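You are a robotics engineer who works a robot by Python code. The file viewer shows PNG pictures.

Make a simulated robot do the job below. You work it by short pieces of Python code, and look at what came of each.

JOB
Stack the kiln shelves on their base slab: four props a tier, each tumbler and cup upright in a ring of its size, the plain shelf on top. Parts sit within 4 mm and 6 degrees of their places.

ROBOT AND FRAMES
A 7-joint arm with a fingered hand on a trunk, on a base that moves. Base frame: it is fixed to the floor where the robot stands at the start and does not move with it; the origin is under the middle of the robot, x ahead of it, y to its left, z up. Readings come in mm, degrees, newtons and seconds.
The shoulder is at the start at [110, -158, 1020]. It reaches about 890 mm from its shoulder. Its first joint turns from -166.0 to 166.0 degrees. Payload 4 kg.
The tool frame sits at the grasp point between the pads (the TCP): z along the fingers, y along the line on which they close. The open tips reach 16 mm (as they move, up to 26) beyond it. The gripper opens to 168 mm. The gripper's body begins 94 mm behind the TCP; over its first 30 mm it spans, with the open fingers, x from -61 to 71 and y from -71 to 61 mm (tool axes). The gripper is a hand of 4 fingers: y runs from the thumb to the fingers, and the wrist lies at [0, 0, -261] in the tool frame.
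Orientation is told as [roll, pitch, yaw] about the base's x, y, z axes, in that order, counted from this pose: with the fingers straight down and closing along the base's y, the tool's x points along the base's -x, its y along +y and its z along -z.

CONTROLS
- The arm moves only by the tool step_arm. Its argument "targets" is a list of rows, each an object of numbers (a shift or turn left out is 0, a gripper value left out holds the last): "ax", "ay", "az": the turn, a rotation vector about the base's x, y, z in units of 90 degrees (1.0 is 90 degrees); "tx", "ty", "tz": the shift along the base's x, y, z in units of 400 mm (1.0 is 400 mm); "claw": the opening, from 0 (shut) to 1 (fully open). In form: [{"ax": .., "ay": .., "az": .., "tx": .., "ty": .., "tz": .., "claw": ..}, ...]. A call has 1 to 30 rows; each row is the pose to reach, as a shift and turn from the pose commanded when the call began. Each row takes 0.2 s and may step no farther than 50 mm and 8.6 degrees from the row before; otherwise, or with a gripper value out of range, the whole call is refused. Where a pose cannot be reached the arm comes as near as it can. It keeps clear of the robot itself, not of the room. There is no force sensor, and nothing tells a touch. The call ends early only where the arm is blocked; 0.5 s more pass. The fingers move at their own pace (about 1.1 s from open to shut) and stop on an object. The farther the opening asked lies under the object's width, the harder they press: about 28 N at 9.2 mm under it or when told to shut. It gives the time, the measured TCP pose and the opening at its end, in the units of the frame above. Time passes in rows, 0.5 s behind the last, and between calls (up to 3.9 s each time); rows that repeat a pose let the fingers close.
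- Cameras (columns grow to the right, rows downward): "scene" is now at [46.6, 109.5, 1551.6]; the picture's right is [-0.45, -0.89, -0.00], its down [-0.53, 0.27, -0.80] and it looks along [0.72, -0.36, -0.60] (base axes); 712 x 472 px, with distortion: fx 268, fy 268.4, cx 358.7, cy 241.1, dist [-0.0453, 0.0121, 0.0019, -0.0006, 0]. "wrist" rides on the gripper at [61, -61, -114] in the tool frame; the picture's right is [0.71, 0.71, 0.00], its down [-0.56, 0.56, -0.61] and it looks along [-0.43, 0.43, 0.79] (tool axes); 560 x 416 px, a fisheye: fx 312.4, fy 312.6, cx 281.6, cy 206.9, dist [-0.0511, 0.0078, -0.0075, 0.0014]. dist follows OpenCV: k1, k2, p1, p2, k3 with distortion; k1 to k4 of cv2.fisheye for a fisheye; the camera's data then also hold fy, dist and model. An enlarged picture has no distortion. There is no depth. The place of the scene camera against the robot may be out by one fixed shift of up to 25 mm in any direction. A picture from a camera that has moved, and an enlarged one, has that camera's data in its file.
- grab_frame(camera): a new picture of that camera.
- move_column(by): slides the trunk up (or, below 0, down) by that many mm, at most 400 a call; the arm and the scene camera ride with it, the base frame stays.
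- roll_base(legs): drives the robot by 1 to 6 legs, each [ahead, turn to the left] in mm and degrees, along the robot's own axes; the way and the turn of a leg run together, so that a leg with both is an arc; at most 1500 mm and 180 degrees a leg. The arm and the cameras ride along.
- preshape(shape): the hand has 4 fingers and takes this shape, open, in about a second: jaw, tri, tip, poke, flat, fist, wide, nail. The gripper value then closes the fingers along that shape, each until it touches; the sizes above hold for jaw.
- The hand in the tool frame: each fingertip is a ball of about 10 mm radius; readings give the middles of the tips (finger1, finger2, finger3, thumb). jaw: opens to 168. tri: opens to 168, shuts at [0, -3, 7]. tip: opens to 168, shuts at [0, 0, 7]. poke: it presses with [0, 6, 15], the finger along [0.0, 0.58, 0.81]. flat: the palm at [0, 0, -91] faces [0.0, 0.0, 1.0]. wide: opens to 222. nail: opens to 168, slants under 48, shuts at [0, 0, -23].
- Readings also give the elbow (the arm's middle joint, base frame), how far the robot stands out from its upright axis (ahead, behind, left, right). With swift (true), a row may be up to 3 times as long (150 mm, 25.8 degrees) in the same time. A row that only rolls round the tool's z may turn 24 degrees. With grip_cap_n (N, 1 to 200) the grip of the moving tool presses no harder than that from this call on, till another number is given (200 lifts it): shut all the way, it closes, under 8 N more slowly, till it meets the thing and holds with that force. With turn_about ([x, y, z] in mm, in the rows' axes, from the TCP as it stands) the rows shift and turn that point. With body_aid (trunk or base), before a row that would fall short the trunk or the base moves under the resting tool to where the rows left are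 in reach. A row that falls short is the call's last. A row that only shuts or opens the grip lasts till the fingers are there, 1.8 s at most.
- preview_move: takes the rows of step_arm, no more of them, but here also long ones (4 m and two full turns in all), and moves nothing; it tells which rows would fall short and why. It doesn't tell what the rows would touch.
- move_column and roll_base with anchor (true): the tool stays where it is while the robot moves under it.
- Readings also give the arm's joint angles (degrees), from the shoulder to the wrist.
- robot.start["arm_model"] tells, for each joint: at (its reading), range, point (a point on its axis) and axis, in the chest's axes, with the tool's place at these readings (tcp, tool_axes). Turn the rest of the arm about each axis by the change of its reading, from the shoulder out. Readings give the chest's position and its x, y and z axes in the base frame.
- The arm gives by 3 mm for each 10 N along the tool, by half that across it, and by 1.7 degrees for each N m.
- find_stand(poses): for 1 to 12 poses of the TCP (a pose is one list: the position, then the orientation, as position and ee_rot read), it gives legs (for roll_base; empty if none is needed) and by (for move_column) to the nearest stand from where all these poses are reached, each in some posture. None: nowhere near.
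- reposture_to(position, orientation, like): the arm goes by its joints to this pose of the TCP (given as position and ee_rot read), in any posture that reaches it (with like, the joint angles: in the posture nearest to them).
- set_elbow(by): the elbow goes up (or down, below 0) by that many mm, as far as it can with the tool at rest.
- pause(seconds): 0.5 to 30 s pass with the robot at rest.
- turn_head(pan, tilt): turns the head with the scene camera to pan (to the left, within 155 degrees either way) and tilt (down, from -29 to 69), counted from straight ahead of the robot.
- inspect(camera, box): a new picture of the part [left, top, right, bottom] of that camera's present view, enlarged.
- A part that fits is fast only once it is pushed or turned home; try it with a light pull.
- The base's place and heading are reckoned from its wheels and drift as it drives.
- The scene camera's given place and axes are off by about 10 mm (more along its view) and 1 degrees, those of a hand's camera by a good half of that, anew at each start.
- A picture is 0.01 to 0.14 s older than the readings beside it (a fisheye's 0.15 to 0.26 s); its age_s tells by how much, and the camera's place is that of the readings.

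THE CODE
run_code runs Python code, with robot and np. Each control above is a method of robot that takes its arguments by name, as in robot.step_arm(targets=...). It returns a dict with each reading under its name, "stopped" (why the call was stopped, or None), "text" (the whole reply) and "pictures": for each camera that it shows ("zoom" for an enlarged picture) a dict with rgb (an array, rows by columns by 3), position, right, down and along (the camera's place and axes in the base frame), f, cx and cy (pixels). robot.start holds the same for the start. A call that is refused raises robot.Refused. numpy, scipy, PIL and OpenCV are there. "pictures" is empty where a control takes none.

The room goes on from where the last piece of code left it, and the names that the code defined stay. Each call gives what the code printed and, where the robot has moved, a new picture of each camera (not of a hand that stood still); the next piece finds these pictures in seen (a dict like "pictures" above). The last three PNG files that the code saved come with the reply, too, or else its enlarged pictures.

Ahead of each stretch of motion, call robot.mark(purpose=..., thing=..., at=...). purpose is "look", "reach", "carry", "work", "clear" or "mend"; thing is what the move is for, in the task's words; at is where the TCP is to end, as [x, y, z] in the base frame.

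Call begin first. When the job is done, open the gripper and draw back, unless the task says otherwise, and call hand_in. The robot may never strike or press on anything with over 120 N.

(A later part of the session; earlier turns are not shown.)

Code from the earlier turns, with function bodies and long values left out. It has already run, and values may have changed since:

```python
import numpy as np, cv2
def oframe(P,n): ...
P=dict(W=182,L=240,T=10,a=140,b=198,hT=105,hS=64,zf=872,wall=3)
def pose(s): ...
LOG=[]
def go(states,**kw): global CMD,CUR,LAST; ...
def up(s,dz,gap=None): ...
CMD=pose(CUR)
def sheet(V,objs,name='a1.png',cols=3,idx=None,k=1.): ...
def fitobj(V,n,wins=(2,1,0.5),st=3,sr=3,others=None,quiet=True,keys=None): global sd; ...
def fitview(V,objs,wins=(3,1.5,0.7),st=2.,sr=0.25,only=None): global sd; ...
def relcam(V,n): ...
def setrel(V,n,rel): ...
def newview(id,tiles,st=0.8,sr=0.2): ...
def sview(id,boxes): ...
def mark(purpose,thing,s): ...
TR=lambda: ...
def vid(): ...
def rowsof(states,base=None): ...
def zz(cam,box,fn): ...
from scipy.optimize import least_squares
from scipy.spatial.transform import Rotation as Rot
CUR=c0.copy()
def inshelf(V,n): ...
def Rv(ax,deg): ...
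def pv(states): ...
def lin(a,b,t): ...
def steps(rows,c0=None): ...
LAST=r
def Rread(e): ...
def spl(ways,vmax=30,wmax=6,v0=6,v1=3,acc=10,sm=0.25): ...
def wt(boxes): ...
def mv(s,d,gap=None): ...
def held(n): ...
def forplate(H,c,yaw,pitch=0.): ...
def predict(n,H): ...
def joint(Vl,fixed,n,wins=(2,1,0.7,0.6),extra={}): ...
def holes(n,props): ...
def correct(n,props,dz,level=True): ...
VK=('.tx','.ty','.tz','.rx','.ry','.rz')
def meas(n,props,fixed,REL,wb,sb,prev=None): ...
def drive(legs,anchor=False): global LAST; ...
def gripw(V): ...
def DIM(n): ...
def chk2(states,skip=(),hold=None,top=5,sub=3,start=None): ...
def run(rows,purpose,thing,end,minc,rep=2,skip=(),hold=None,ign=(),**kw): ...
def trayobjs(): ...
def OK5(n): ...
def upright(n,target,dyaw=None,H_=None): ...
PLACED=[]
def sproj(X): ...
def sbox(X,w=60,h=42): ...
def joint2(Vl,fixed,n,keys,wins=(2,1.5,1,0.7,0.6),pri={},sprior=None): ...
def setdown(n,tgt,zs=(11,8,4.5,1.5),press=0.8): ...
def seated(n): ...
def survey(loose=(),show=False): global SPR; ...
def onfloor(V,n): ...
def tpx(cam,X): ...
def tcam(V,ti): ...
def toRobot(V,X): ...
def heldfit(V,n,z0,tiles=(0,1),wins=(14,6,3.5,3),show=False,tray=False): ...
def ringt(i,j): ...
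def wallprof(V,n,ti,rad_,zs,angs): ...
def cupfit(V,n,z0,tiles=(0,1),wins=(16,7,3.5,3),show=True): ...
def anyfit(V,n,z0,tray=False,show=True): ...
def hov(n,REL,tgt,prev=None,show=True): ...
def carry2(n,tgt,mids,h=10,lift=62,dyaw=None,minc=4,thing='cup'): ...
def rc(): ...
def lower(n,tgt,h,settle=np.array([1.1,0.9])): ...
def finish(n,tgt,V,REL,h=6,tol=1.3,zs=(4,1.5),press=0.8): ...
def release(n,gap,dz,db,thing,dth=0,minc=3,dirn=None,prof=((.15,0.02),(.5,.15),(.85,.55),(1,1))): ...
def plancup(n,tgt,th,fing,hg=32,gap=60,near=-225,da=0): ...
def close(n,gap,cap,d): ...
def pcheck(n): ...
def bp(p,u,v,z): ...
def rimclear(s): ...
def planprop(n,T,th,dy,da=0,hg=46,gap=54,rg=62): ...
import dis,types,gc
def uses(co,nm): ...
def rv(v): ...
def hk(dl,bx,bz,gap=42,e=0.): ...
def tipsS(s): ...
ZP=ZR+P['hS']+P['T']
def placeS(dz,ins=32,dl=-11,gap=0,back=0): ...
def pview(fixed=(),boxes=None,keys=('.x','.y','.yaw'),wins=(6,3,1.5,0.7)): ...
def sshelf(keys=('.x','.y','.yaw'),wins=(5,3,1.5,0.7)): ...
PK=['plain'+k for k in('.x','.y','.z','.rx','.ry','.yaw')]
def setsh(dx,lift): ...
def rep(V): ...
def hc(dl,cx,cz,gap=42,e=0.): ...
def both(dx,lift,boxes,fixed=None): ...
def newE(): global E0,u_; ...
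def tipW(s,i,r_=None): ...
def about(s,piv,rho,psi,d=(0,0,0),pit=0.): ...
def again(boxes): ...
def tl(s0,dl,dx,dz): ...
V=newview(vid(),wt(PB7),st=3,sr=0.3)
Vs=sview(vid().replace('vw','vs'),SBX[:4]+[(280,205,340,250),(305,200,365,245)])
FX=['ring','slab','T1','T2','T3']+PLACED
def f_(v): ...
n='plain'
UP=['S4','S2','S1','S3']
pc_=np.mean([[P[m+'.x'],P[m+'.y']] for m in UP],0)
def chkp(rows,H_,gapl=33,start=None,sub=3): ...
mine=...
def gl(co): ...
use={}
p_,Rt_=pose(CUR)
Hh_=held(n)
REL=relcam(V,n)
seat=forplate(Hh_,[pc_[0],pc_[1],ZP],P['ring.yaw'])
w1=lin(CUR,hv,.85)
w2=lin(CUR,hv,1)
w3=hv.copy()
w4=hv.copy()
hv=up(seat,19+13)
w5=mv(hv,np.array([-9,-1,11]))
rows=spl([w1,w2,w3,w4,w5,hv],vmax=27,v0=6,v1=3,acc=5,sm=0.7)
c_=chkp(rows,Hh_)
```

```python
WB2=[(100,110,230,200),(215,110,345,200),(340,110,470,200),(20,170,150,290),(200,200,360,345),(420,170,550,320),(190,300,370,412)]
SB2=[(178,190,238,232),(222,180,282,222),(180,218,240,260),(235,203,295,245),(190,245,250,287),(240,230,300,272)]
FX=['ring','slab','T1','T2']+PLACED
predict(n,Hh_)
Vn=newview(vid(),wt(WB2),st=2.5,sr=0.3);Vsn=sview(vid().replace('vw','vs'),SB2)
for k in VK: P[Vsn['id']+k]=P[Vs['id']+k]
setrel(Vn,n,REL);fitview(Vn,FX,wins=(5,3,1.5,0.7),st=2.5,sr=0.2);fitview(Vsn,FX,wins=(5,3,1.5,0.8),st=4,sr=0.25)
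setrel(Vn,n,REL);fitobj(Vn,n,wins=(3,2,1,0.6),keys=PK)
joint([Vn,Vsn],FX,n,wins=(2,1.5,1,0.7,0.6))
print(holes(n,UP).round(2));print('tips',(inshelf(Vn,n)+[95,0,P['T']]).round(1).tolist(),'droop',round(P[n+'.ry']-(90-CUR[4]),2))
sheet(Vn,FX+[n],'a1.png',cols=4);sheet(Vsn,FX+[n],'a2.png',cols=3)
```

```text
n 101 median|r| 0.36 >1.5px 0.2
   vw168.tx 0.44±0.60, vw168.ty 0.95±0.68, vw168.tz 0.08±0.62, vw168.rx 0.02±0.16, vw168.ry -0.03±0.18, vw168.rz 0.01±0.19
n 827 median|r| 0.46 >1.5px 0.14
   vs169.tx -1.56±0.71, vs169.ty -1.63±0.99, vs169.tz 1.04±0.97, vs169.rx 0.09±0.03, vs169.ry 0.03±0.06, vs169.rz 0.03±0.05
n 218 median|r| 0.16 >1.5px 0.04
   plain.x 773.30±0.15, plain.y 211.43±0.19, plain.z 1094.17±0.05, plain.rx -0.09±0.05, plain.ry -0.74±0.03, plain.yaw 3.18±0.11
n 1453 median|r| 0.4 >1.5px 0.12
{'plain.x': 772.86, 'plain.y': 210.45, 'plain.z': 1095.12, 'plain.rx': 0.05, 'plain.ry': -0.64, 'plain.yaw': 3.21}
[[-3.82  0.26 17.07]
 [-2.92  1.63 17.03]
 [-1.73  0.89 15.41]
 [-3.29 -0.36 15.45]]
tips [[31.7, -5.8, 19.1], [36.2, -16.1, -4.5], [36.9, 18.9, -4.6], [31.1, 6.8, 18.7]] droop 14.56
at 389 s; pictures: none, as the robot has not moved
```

View /workdir/runs/start0/a1.png

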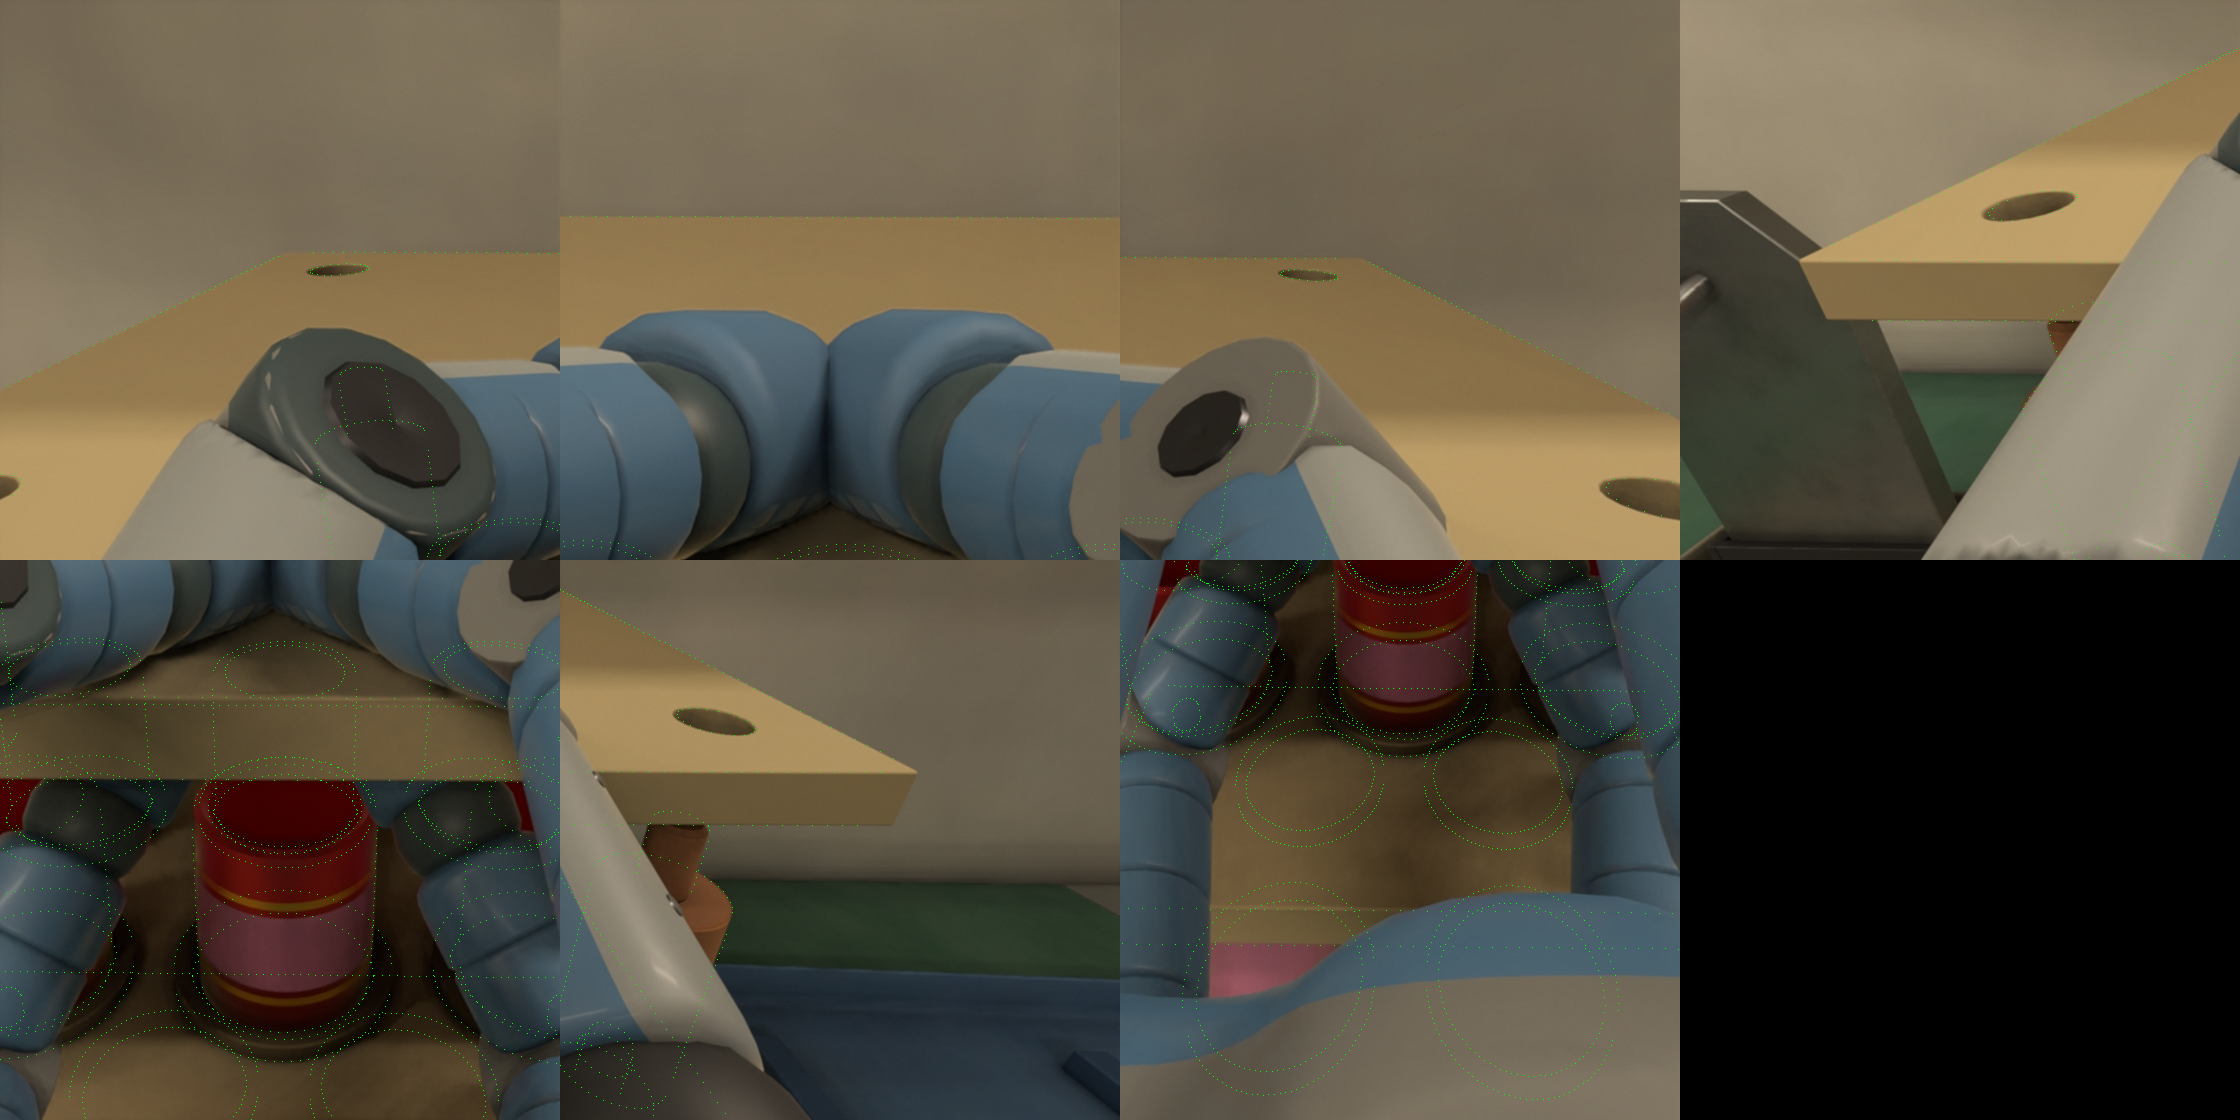

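View /workdir/runs/start0/a2.png

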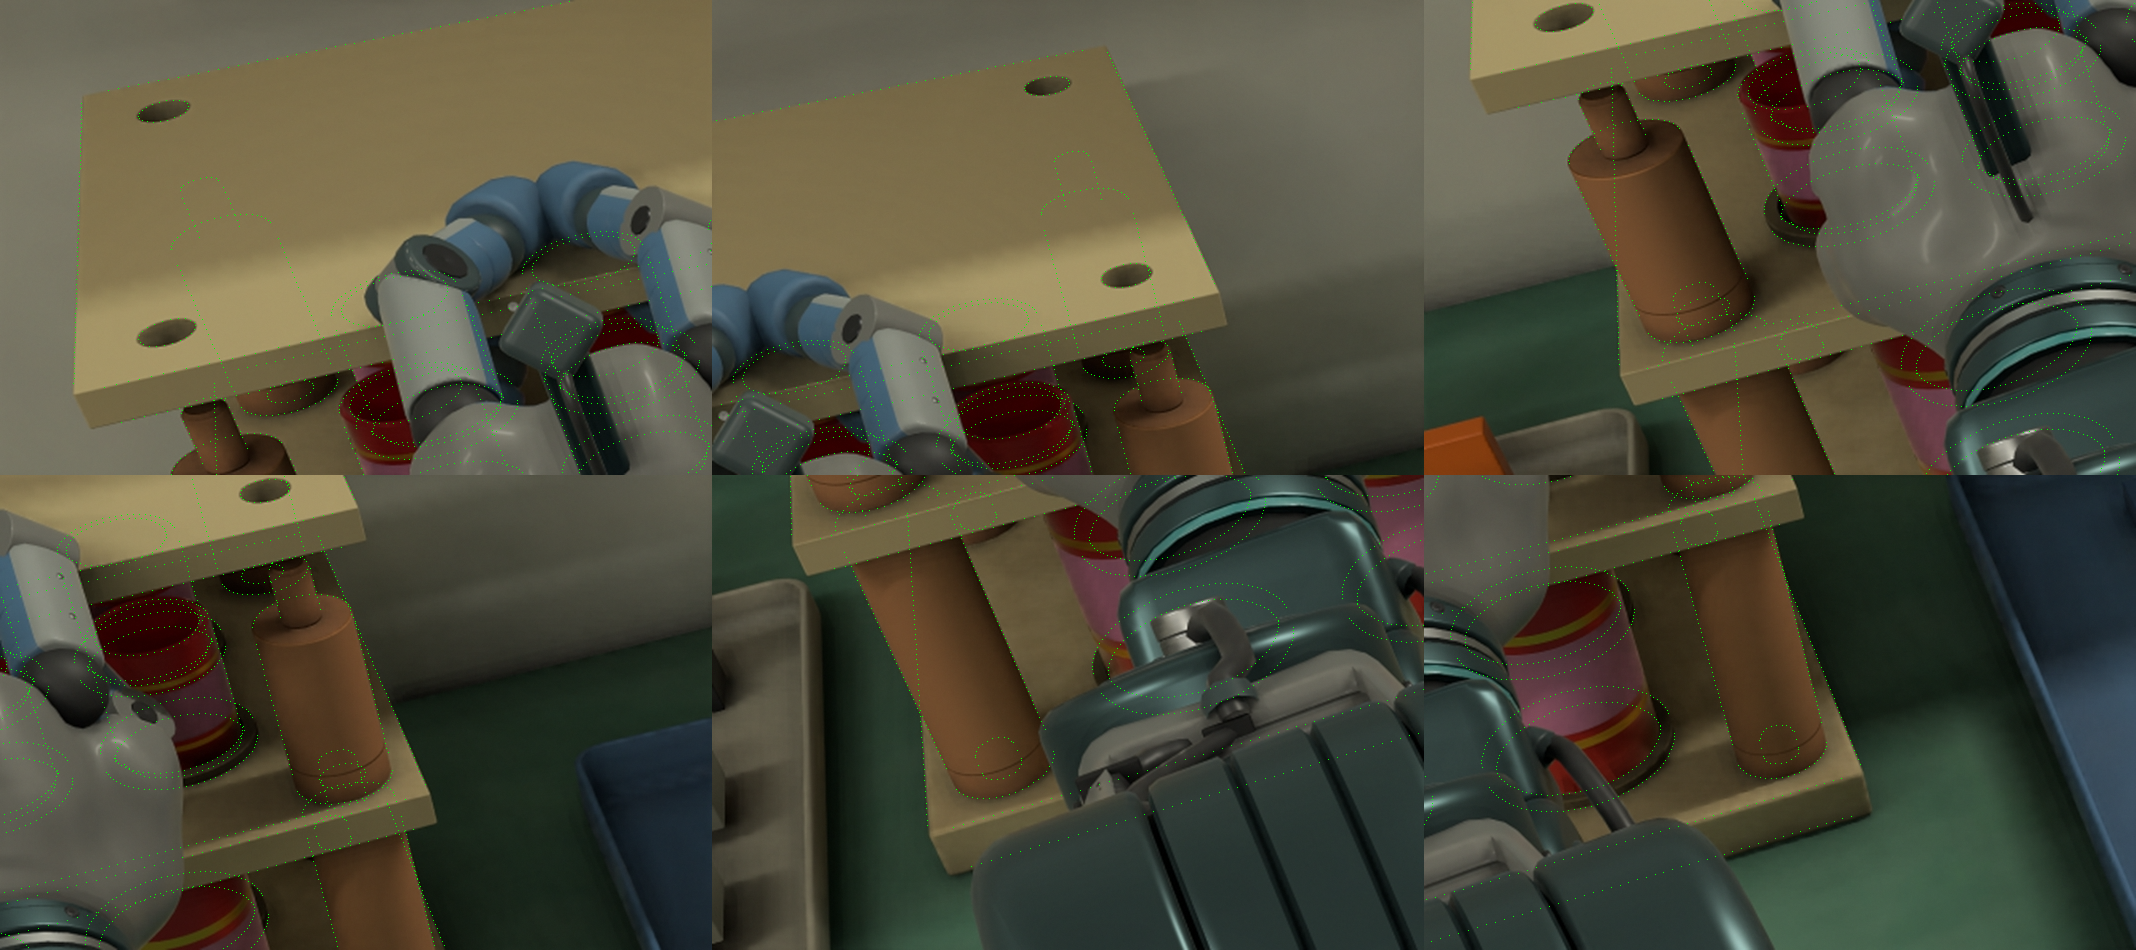

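```python
REL=relcam(Vn,n);s=correct(n,UP,12.2);print((s-CUR).round(2))
rows=np.array([lin(CUR,s,t) for t in(.3,.7,1)]);rows[:2,:2]=[lin(CUR,s,t)[:2] for t in(.6,1)]
print(chkp(rows,held(n)),pv(rows))
go(np.vstack([rows,rows[-1],rows[-1]]))
Vn,Vsn,REL=meas(n,UP,FX,REL,WB2,SB2,prev=(Vn,Vsn))
```

```text
[  2.91  -0.25 -11.54  -0.34  -0.64  -0.33   0.     0.  ]
[('~S1', (4.0, 2)), ('~S2', (4.0, 2)), ('~S3', (4.0, 2)), ('~S4', (4.0, 2)), ('C6', (19.9, 2)), ('C5', (21.0, 2)), ('C3', (22.2, 2))] every row is in reach
t 390.6 stopped None | cmd [ 709.93  206.86 1080.25] | read-cmd [-1.23 -1.66 -0.35] [0.1  0.08 0.03] | fk-cmd [ -24.38 -379.08  299.94] [-81.69   0.78 -26.44]
   gap 15.0 [[9.2, 0.5, 6.0], [-0.5, 24.7, 4.4], [-25.4, 0.1, 5.2], [0.1, -8.3, 5.4]] q [-48.8, 41.3, 65.1, 64.6, 11.2, -53.9, 142.3] chest z 1093.3
   NOTE ["joints allow a turn about the tool's z of: [30.0, -330.0]"]
n 217 median|r| 0.17 >1.5px 0.05
   plain.x 776.60±0.15, plain.y 210.84±0.18, plain.z 1083.30±0.05, plain.rx 0.02±0.05, plain.ry -0.11±0.03, plain.yaw 2.70±0.11
n 1354 median|r| 0.36 >1.5px 0.11
{'plain.x': 777.3, 'plain.y': 209.79, 'plain.z': 1083.17, 'plain.rx': -0.02, 'plain.ry': -0.1, 'plain.yaw': 2.93}
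[[ 1.03 -0.74  4.38]
 [ 0.94  0.58  4.45]
 [ 2.08  0.54  4.19]
 [ 1.51 -0.66  4.12]]
tips [[-63.4, -7.0, 7.1], [-58.9, -17.3, -16.4], [-58.2, 17.7, -16.6], [-64.0, 5.7, 6.7]] droop 14.45
at 391 s; pictures: scene, wrist, 1666_zoom.png, 1667_zoom.png, 1668_zoom.png
```

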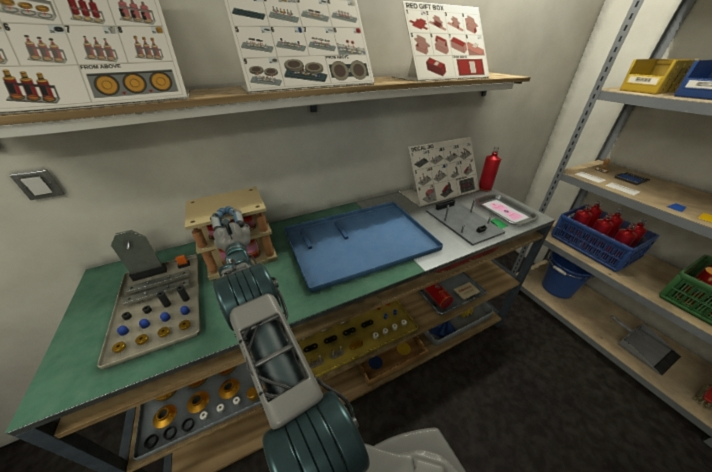

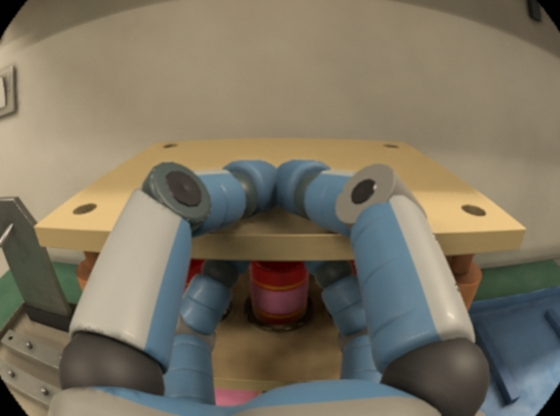

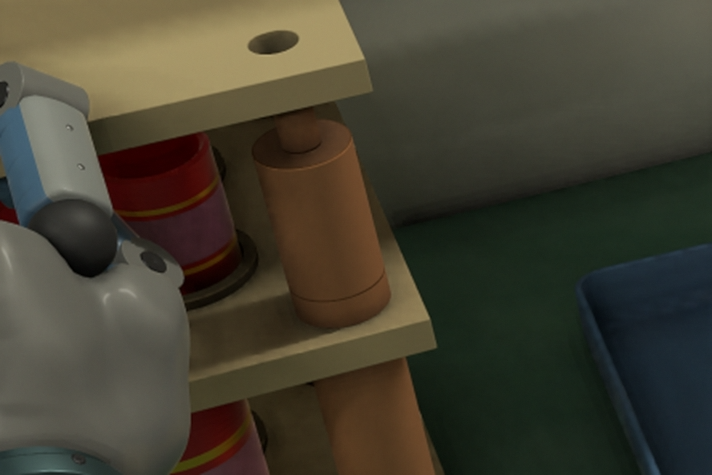

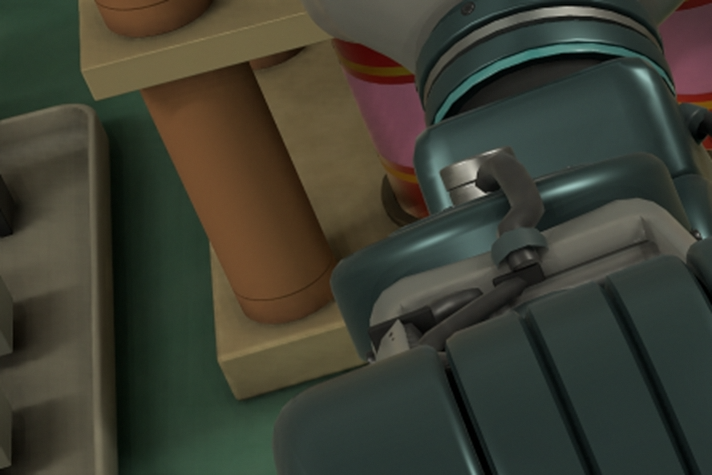

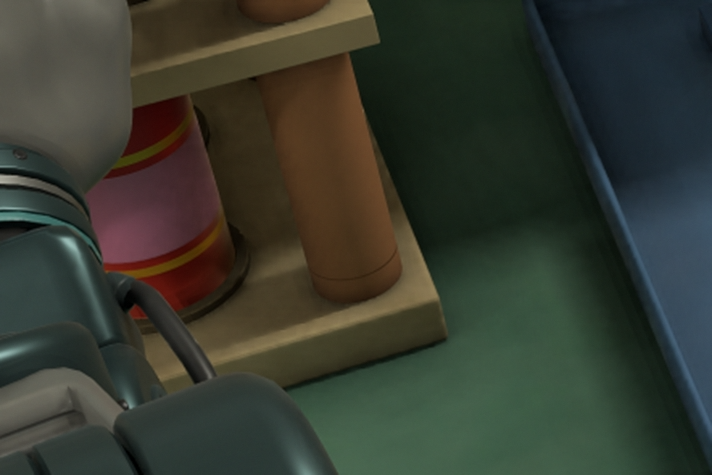

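```python
s=correct(n,UP,9.5);print((s-CUR).round(2))
rows=np.array([lin(CUR,s,t) for t in(.12,.3,.55,.8,1)]);rows[:,:2]=s[:2]
go(np.vstack([rows,rows[-1],rows[-1]]))
Vn,Vsn,REL=meas(n,UP,FX,REL,WB2,SB2,prev=(Vn,Vsn))
zz('scene',(180,185,285,255),'z2.png');
```

```text
[-1.39  0.13 -9.39 -0.06 -0.1  -0.09  0.    0.  ]
t 392.6 stopped None | cmd [ 708.53  207.   1070.88] | read-cmd [-0.53 -2.2   0.32] [ 0.08 -0.03  0.09] | fk-cmd [ -19.15 -383.84  300.62] [-80.91   1.04 -26.48]
   gap 15.6 [[9.2, 0.5, 6.0], [-0.5, 24.7, 4.4], [-25.4, 0.1, 5.2], [0.1, -8.3, 5.4]] q [-48.8, 41.3, 66.3, 64.4, 11.5, -54.8, 142.7] chest z 1093.3
   NOTE ["joints allow a turn about the tool's z of: [30.0, -330.0]"]
n 220 median|r| 0.17 >1.5px 0.04
   plain.x 777.23±0.16, plain.y 208.76±0.20, plain.z 1074.87±0.06, plain.rx -0.26±0.05, plain.ry -0.35±0.04, plain.yaw 3.08±0.11
n 1271 median|r| 0.36 >1.5px 0.09
{'plain.x': 775.84, 'plain.y': 209.67, 'plain.z': 1074.23, 'plain.rx': -0.04, 'plain.ry': -0.34, 'plain.yaw': 3.09}
[[-0.68 -0.67 -4.32]
 [-0.19  0.67 -4.12]
 [ 0.97  0.23 -4.97]
 [-0.17 -1.   -5.17]]
tips [[-63.4, -7.1, 6.9], [-59.1, -17.4, -16.7], [-58.3, 17.6, -16.8], [-64.0, 5.5, 6.6]] droop 14.11
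at 393 s; pictures: scene, wrist, z2.png
```

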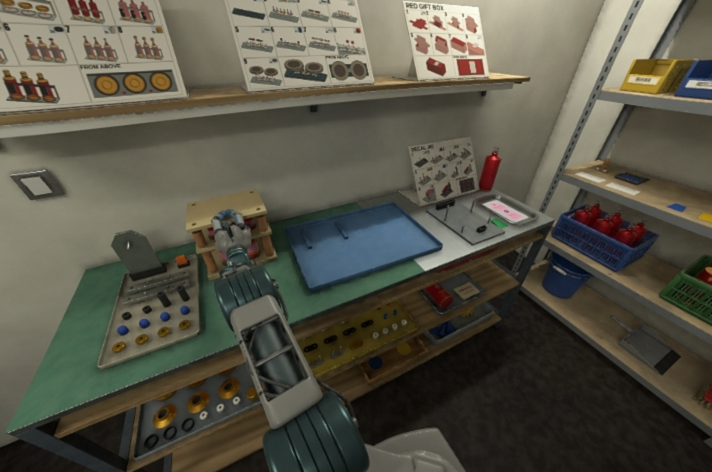

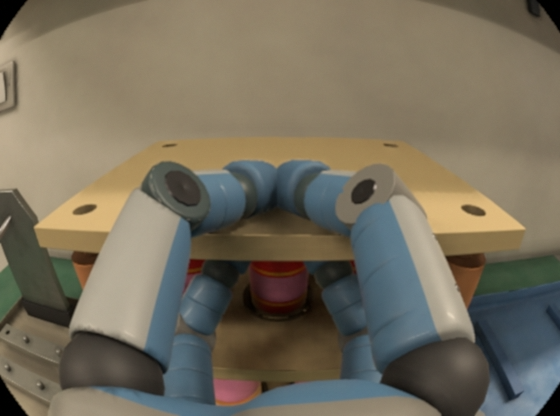

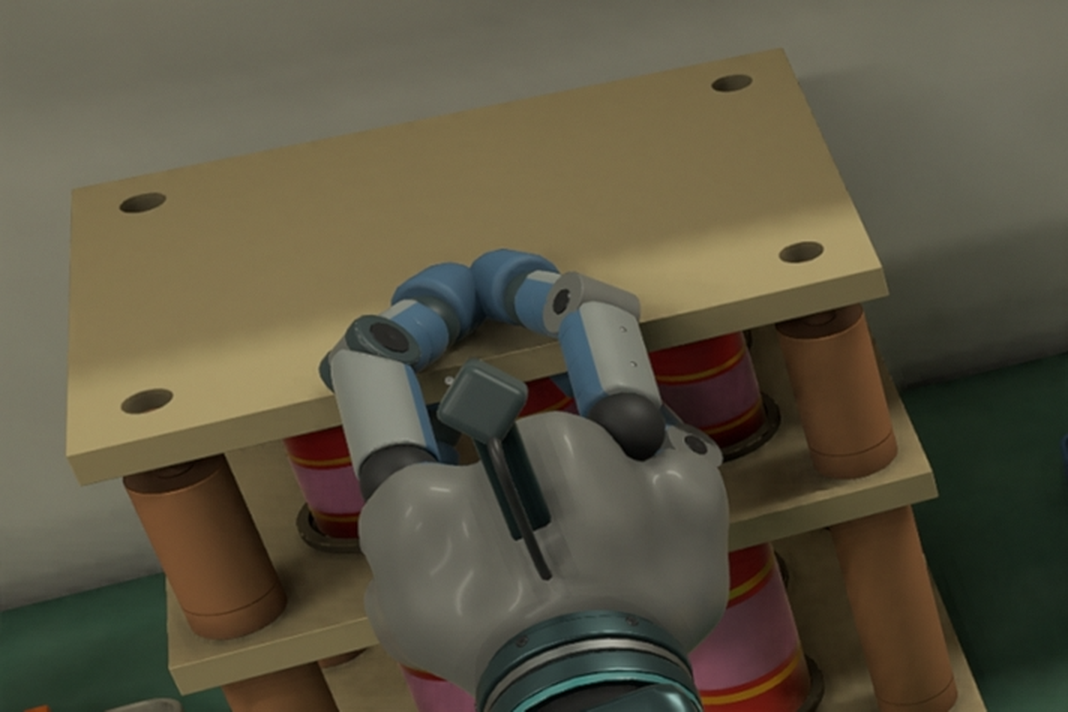

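```python
s0=CUR.copy();rows=np.array([mv(s0,np.array([0,0.15,-z])) for z in(2.5,6,9.5,12.3,14.0)])
print(chkp(rows,held(n)))
go(np.vstack([rows,rows[-1],rows[-1]]))
Vn,Vsn,REL=meas(n,UP,FX,REL,WB2,SB2,prev=(Vn,Vsn))
zz('scene',(180,185,285,255),'z2.png');zz('wrist',(170,230,390,380),'z1.png');
```

```text
[('~S3', (-3.3, 0)), ('~S1', (-3.0, 0)), ('~S2', (-2.9, 3)), ('~S4', (-2.7, 0)), ('C6', (3.5, 4)), ('ring', (7.2, 4)), ('~C5', (14.7, 4))]
t 394.5 stopped None | cmd [ 708.53  207.15 1056.88] | read-cmd [-0.23 -1.05  1.22] [ 0.08 -0.03  0.09] | fk-cmd [ -11.43 -389.61  303.44] [-80.02   1.32 -26.74]
   gap 15.5 [[9.2, 0.5, 6.0], [-0.5, 24.7, 4.4], [-25.4, 0.1, 5.2], [0.1, -8.3, 5.4]] q [-48.5, 40.7, 68.6, 62.9, 12.2, -55.6, 143.3] chest z 1093.3
   NOTE ["joints allow a turn about the tool's z of: [30.0, -340.0]"]
n 177 median|r| 0.14 >1.5px 0.07
   plain.x 775.46±0.16, plain.y 209.54±0.20, plain.z 1060.47±0.06, plain.rx 0.06±0.05, plain.ry -0.33±0.04, plain.yaw 3.07±0.11
n 1283 median|r| 0.34 >1.5px 0.1
{'plain.x': 777.37, 'plain.y': 210.64, 'plain.z': 1060.05, 'plain.rx': 0.02, 'plain.ry': -0.33, 'plain.yaw': 3.09}
[[  0.86   0.3  -18.41]
 [  1.32   1.65 -18.42]
 [  2.48   1.22 -19.24]
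 [  1.36  -0.01 -19.23]]
tips [[-63.7, -7.4, 7.0], [-59.4, -17.7, -16.6], [-58.5, 17.3, -16.7], [-64.2, 5.2, 6.6]] droop 14.13
at 395 s; pictures: scene, wrist, z2.png, z1.png
```

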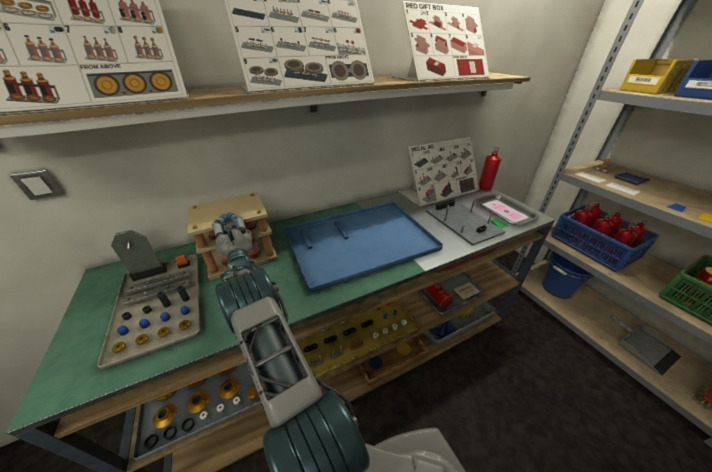

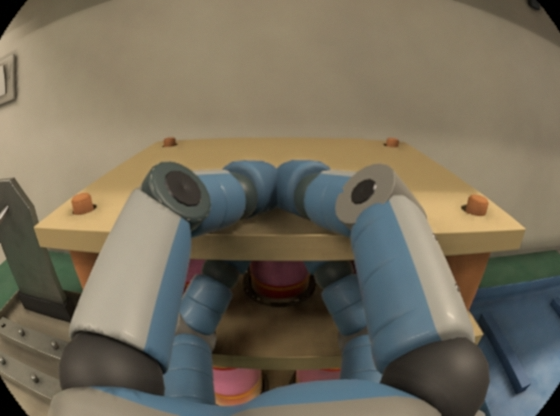

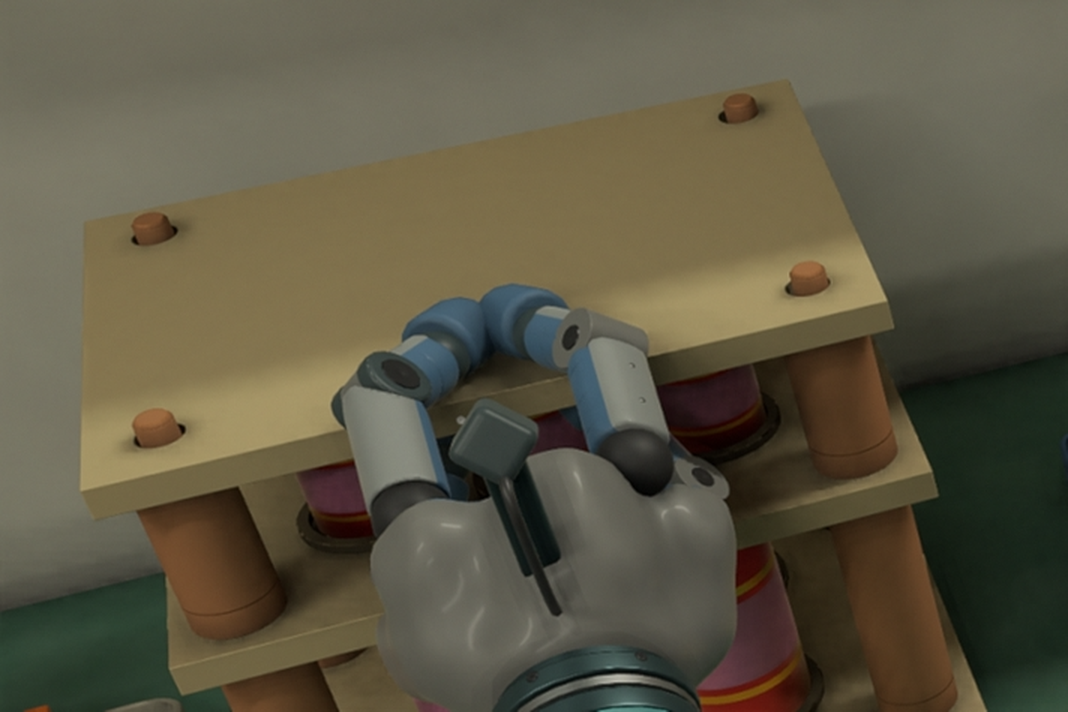

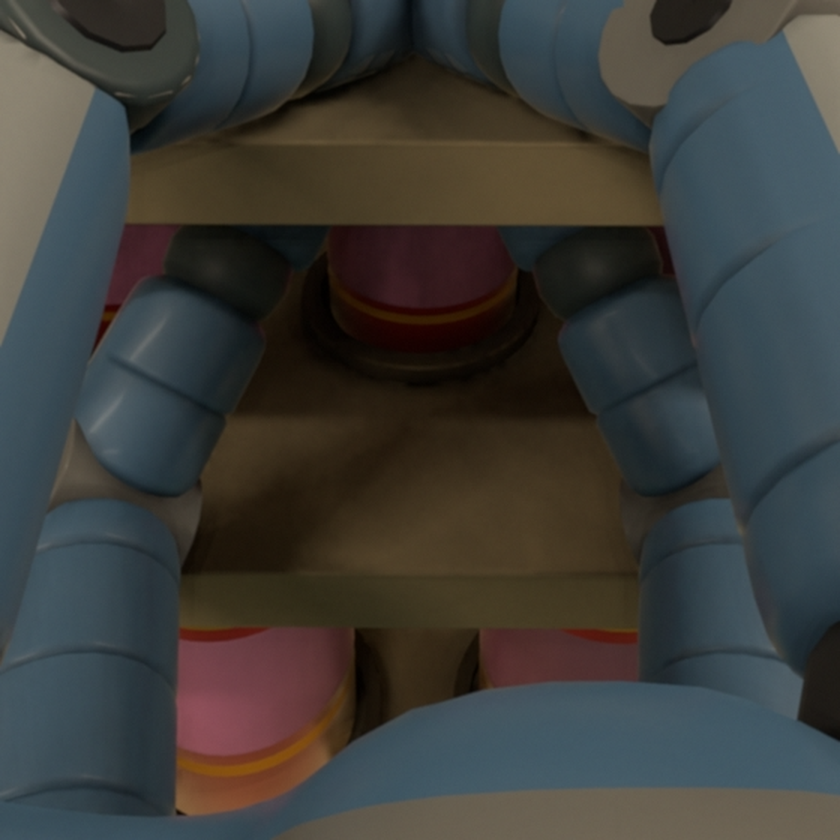

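```python
s0=CUR.copy();RS=Rv([0,0,1],P['plain.yaw']);u_=RS[:,0][:2]
pv_=tipW(s0,1,25.)*.5+tipW(s0,2,25.)*.5
a1=about(s0,pv_,0,0,(0,0,0),pit=2.0);a2=about(s0,pv_,0,0,(0,0,0),pit=4.0);a3=a2.copy();a3[6]=36
for g_ in(30,36,52): s=a2.copy();s[6]=g_;print(g_,chk2([s],start=s,skip=('plain',),top=3))
print((a2-s0).round(2))
mark('clear','plain shelf',mv(a3,np.r_[-u_*110,0]))
go([a1,a2,a3])
Vn,Vsn,REL=meas(n,UP,FX,relcam(Vn,n),WB2,SB2,prev=(Vn,Vsn)) if False else (Vn,Vsn,REL)
V=newview(vid(),wt(WB2),st=2.5,sr=0.3);fitview(V,FX+[n],wins=(4,2,1,0.7),st=2.5,sr=0.25)
print('tips',(inshelf(V,n)+[95,0,P['T']]).round(1).tolist());zz('scene',(200,200,270,250),'z2.png');
```

```text
30 [('C6', (3.8, 0)), ('ring', (11.5, 0)), ('C5', (17.7, 0))]
36 [('C6', (3.5, 0)), ('ring', (9.8, 0)), ('C5', (15.9, 0))]
52 [('C6', (5.1, 0)), ('ring', (6.0, 0)), ('C5', (10.7, 0))]
[ 1.2   0.06  0.27 -0.   -4.   -0.    0.    0.  ]
t 396.4 stopped None | cmd [ 709.63  207.21 1057.62] | read-cmd [-2.63 -0.91  1.18] [ 0.11 -0.18  0.09] | fk-cmd [ -20.86 -379.55  300.6 ] [-82.26   0.5  -20.52]
   gap 36.3 [[27.2, -0.3, 6.9], [0.1, 31.1, 6.9], [-31.5, -0.3, 7.2], [0.3, -26.9, 7.0]] q [-48.9, 41.3, 64.9, 66.1, 11.1, -51.2, 142.3] chest z 1093.3
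   NOTE ["joints allow a turn about the tool's z of: [30.0, -330.0]"]
n 118 median|r| 0.35 >1.5px 0.1
   vw176.tx -1.80±0.25, vw176.ty -0.19±1.02, vw176.tz 3.18±0.19, vw176.rx -0.09±0.16, vw176.ry -0.09±0.05, vw176.rz 0.09±0.18
tips [[27.9, -20.7, 35.7], [35.2, -23.9, -5.0], [35.5, 20.7, -5.2], [28.0, 17.1, 35.4]]
at 396 s; pictures: scene, wrist, z2.png
```

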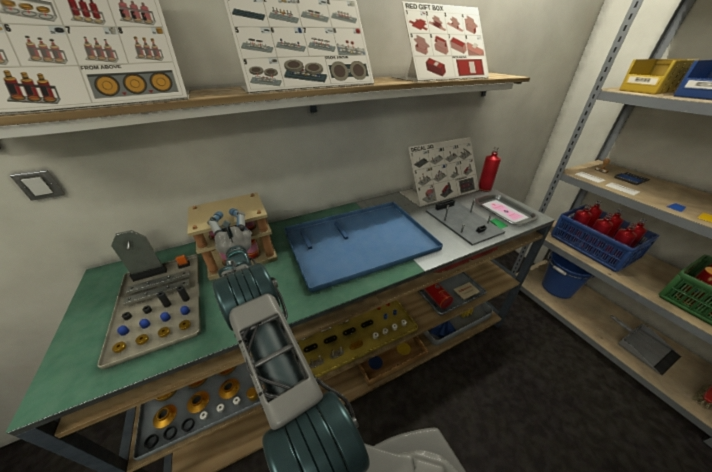

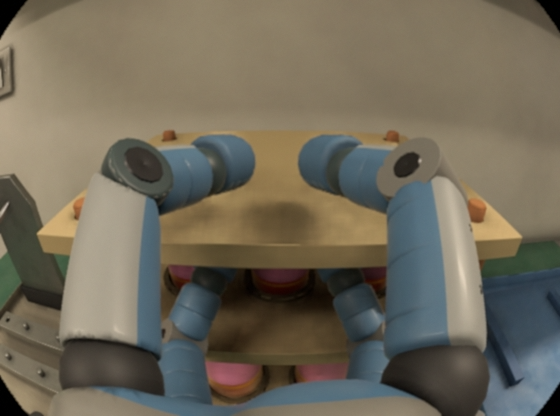

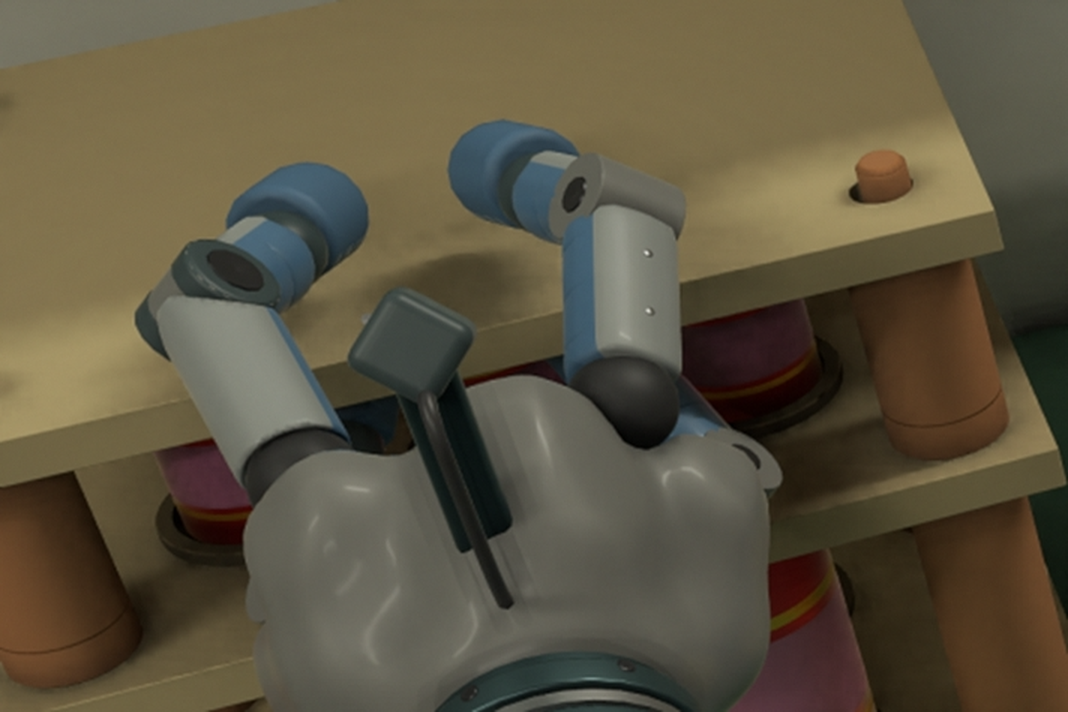

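```python
Pk={k:P[k] for k in PK}
WB3=[(100,100,230,200),(215,100,345,200),(340,100,470,200),(20,170,150,300),(200,210,360,345),(420,170,550,320),(190,300,370,412)]
Vn=newview(vid(),wt(WB3),st=2.5,sr=0.3);Vsn=sview(vid().replace('vw','vs'),SB2)
for k in VK: P[Vsn['id']+k]=P['vs169'+k]
fitview(Vsn,FX,wins=(3,1.5,0.8),st=4,sr=0.25)
fitview(Vn,[n],wins=(5,3,1.5,0.7),st=4,sr=0.3)
joint([Vn,Vsn],FX,n,wins=(2,1.5,1,0.7,0.6));print(holes(n,UP).round(2))
print([round(P[Vn['id']+k],2) for k in VK]);print('tips',(inshelf(Vn,n)+[95,0,P['T']]).round(1).tolist())
sheet(Vn,[n],'a1.png',cols=3,idx=[0,1,2,3,4,5])
```

```text
n 690 median|r| 0.42 >1.5px 0.13
   vs178.tx -1.30±0.80, vs178.ty -2.16±1.09, vs178.tz 1.33±1.09, vs178.rx 0.08±0.03, vs178.ry 0.05±0.07, vs178.rz 0.07±0.06
n 43 median|r| 0.12 >1.5px 0.0
   vw177.tx -1.96±0.60, vw177.ty -1.14±1.72, vw177.tz 3.46±0.77, vw177.rx -0.13±0.19, vw177.ry -0.05±0.13, vw177.rz 0.07±0.24
n 1070 median|r| 0.38 >1.5px 0.1
{'plain.x': 777.41, 'plain.y': 210.72, 'plain.z': 1059.03, 'plain.rx': 0.14, 'plain.ry': 0.03, 'plain.yaw': 2.96}
[[  1.07   0.25 -19.63]
 [  1.06   1.57 -20.14]
 [  2.2    1.48 -20.08]
 [  1.55   0.27 -19.57]]
[-0.41, -1.99, 2.24, -0.02, 0.09, -0.02]
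tips [[29.1, -22.7, 35.4], [36.6, -26.0, -5.2], [36.8, 18.6, -5.6], [29.1, 15.1, 35.0]]
at 396 s; pictures: a1.png
```

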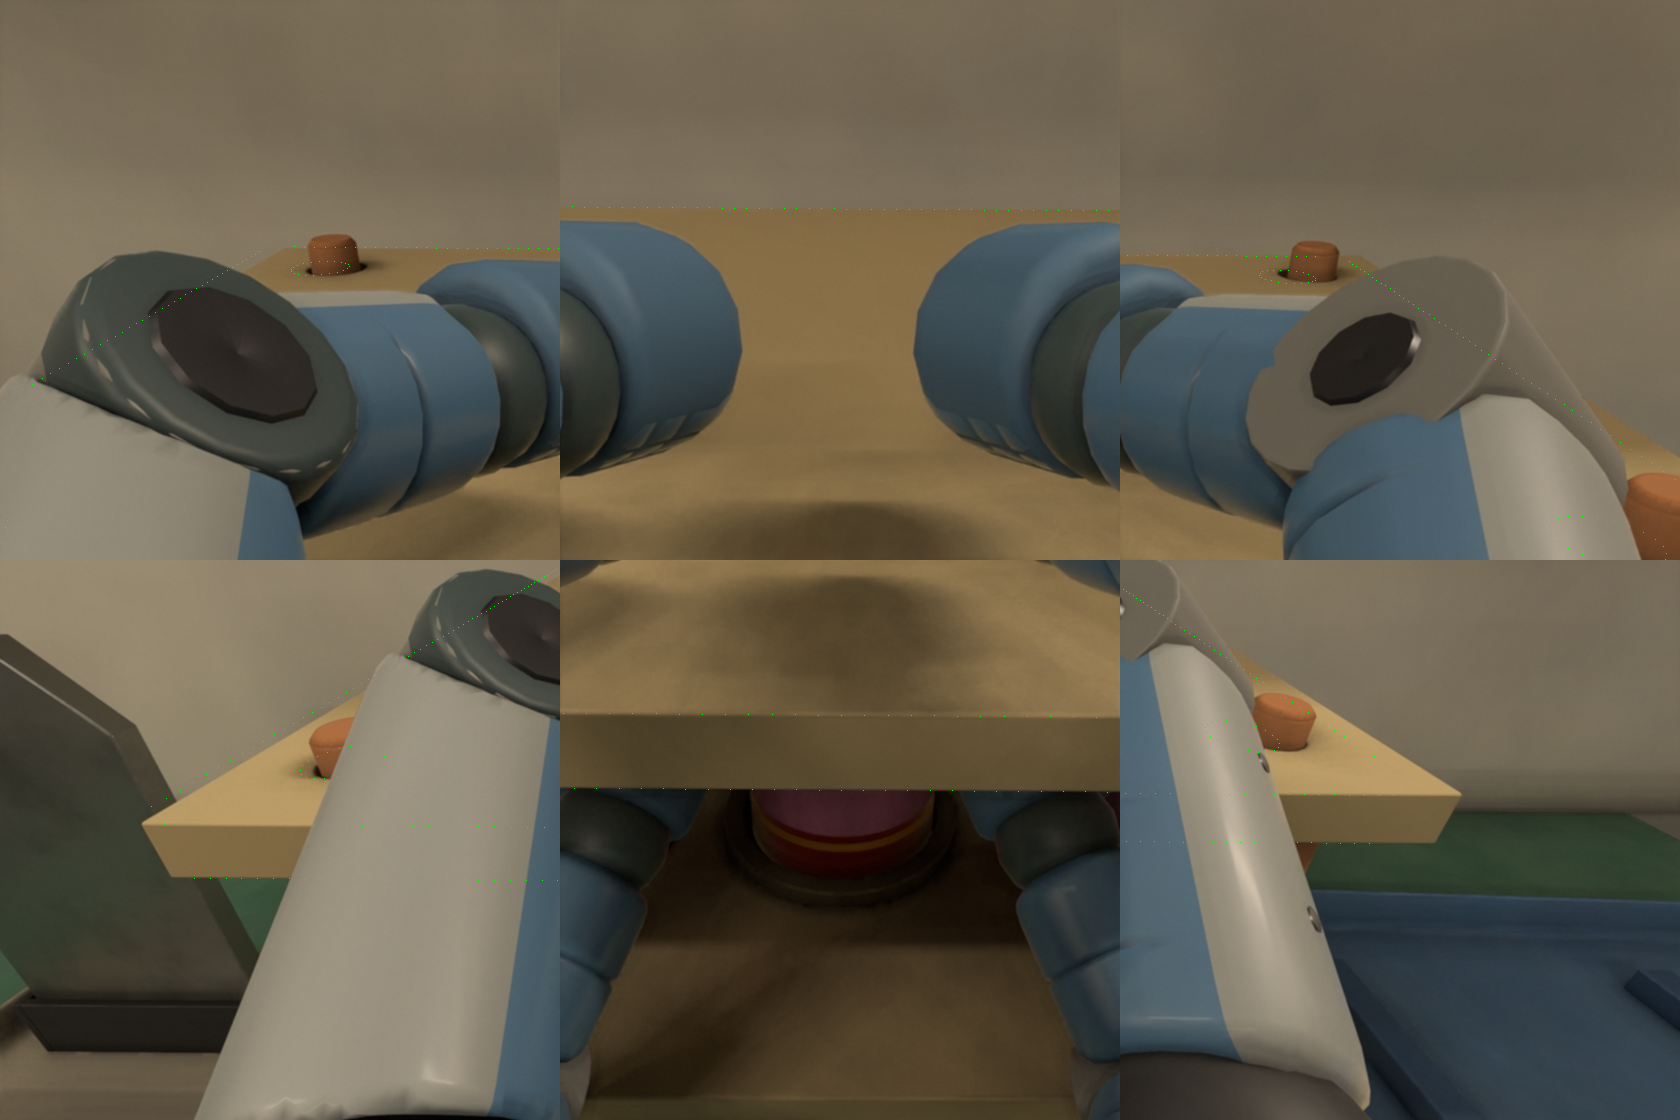

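```python
T__=P['T']
obs_=[(3,(143.5,265),(-95,125,0)),(3,(172,316),(-95,125,-T__)),(5,(341.5,234.5),(-95,-125,0)),(5,(316,282),(-95,-125,-T__)),(0,(286,249),(95,125,0)),(2,(238,256),(95,-125,0))]
Rp_,tp_=oframe(P,n);kk=[Vn['id']+k for k in VK]
def fcor(v):
    P.update(zip(kk,map(float,v)));return np.r_[np.concatenate([tpx(tcam(Vn,ti),(Rp_@np.array(X__,float)+tp_)[None])[0]-np.array(uv_) for ti,uv_,X__ in obs_]),v[3:]*2]
o_=least_squares(fcor,np.zeros(6),diff_step=None,x_scale=1);fcor(o_.x);print(o_.x.round(2),o_.fun.round(1))
print('tips',(inshelf(Vn,n)+[95,0,P['T']]).round(1).tolist())
fitview(Vn,[n],wins=(1.2,0.7),st=4,sr=0.3);print('tips',(inshelf(Vn,n)+[95,0,P['T']]).round(1).tolist())
for i in (-2,-1): print(LOG[i][1]['position'],LOG[i][1]['ee_rot'])
```

```text
[-0.22  1.51  1.    0.21 -0.19  0.19] [-0.9 -1.4  1.3  1.5  0.8 -0.9 -1.4  0.5 -1.3  0.1  1.5  0.5  0.4 -0.4  0.4]
tips [[29.4, -19.2, 34.2], [37.0, -22.5, -6.5], [37.2, 22.1, -6.8], [29.5, 18.6, 33.8]]
n 42 median|r| 0.25 >1.5px 0.0
   vw177.tx -1.28±0.61, vw177.ty -0.37±1.75, vw177.tz 3.21±0.80, vw177.rx -0.00±0.19, vw177.ry 0.23±0.13, vw177.rz -0.01±0.24
tips [[28.3, -21.1, 36.4], [35.8, -24.3, -4.3], [36.0, 20.2, -4.6], [28.3, 16.8, 36.0]]
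[708.3, 206.1, 1058.1] [-110.1, 43.3, 79.1]
[707.0, 206.3, 1058.8] [-104.9, 44.1, 82.7]
at 396 s; pictures: none, as the robot has not moved
```

```python
s0=CUR.copy();rows=[]
for dx,dz,g_,dp in((1,2.2,36,0),(4,3.5,36,0),(12,4,36,0),(26,4.5,38,0.5),(48,4.5,42,1.5),(78,2,52,4),(108,-4,76,8),(132,-12,104,12),(146,-18,130,15),(150,-20,150,16)):
    s=mv(s0,np.r_[-u_*dx,-dz]);s[6]=g_;s[4]-=dp;rows.append(s)
rows=np.array(rows);tst=rows.copy();tst[:,6]+=7;st0=s0.copy();st0[6]=43
print(steps(rows),pv(rows),chk2(tst,start=st0,skip=('plain',),top=4),[chk2([s],start=s,top=1)[0] for s in tst[3:]])
mark('clear','plain shelf',rows[-1])
go(np.vstack([rows,rows[-1],rows[-1]]))
zz('scene',(178,185,298,285),'z2.png');
```

```text
(np.float64(30.730445610752092), np.float64(3.9999999999999987)) every row is in reach [('C6', (3.8, 0)), ('ring', (6.2, 1)), ('C5', (13.8, 0)), ('C3', (15.9, 0))] [('plain', (5.9, 0)), ('plain', (10.1, 0)), ('plain', (34.9, 0)), ('plain', (65.5, 0)), ('plain', (91.9, 0)), ('plain', (109.3, 0)), ('ring', (114.4, 0))]
t 399.9 stopped None | cmd [ 559.77  199.13 1079.57] | read-cmd [-0.27 -1.03 -0.87] [ 0.12 -0.01 -0.15] | fk-cmd [ -15.73 -256.61  237.49] [-80.78  -2.75   3.41]
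   gap 149.0 [[83.3, 0.0, 7.0], [0.4, 84.6, 6.7], [-83.3, -0.5, 7.1], [0.4, -84.8, 5.2]] q [-64.0, 59.1, 30.4, 109.6, 5.9, -44.4, 139.6] chest z 1093.3
   NOTE ["joints allow a turn about the tool's z of: [30.0, -350.0]"]
at 400 s; pictures: scene, wrist, z2.png
```

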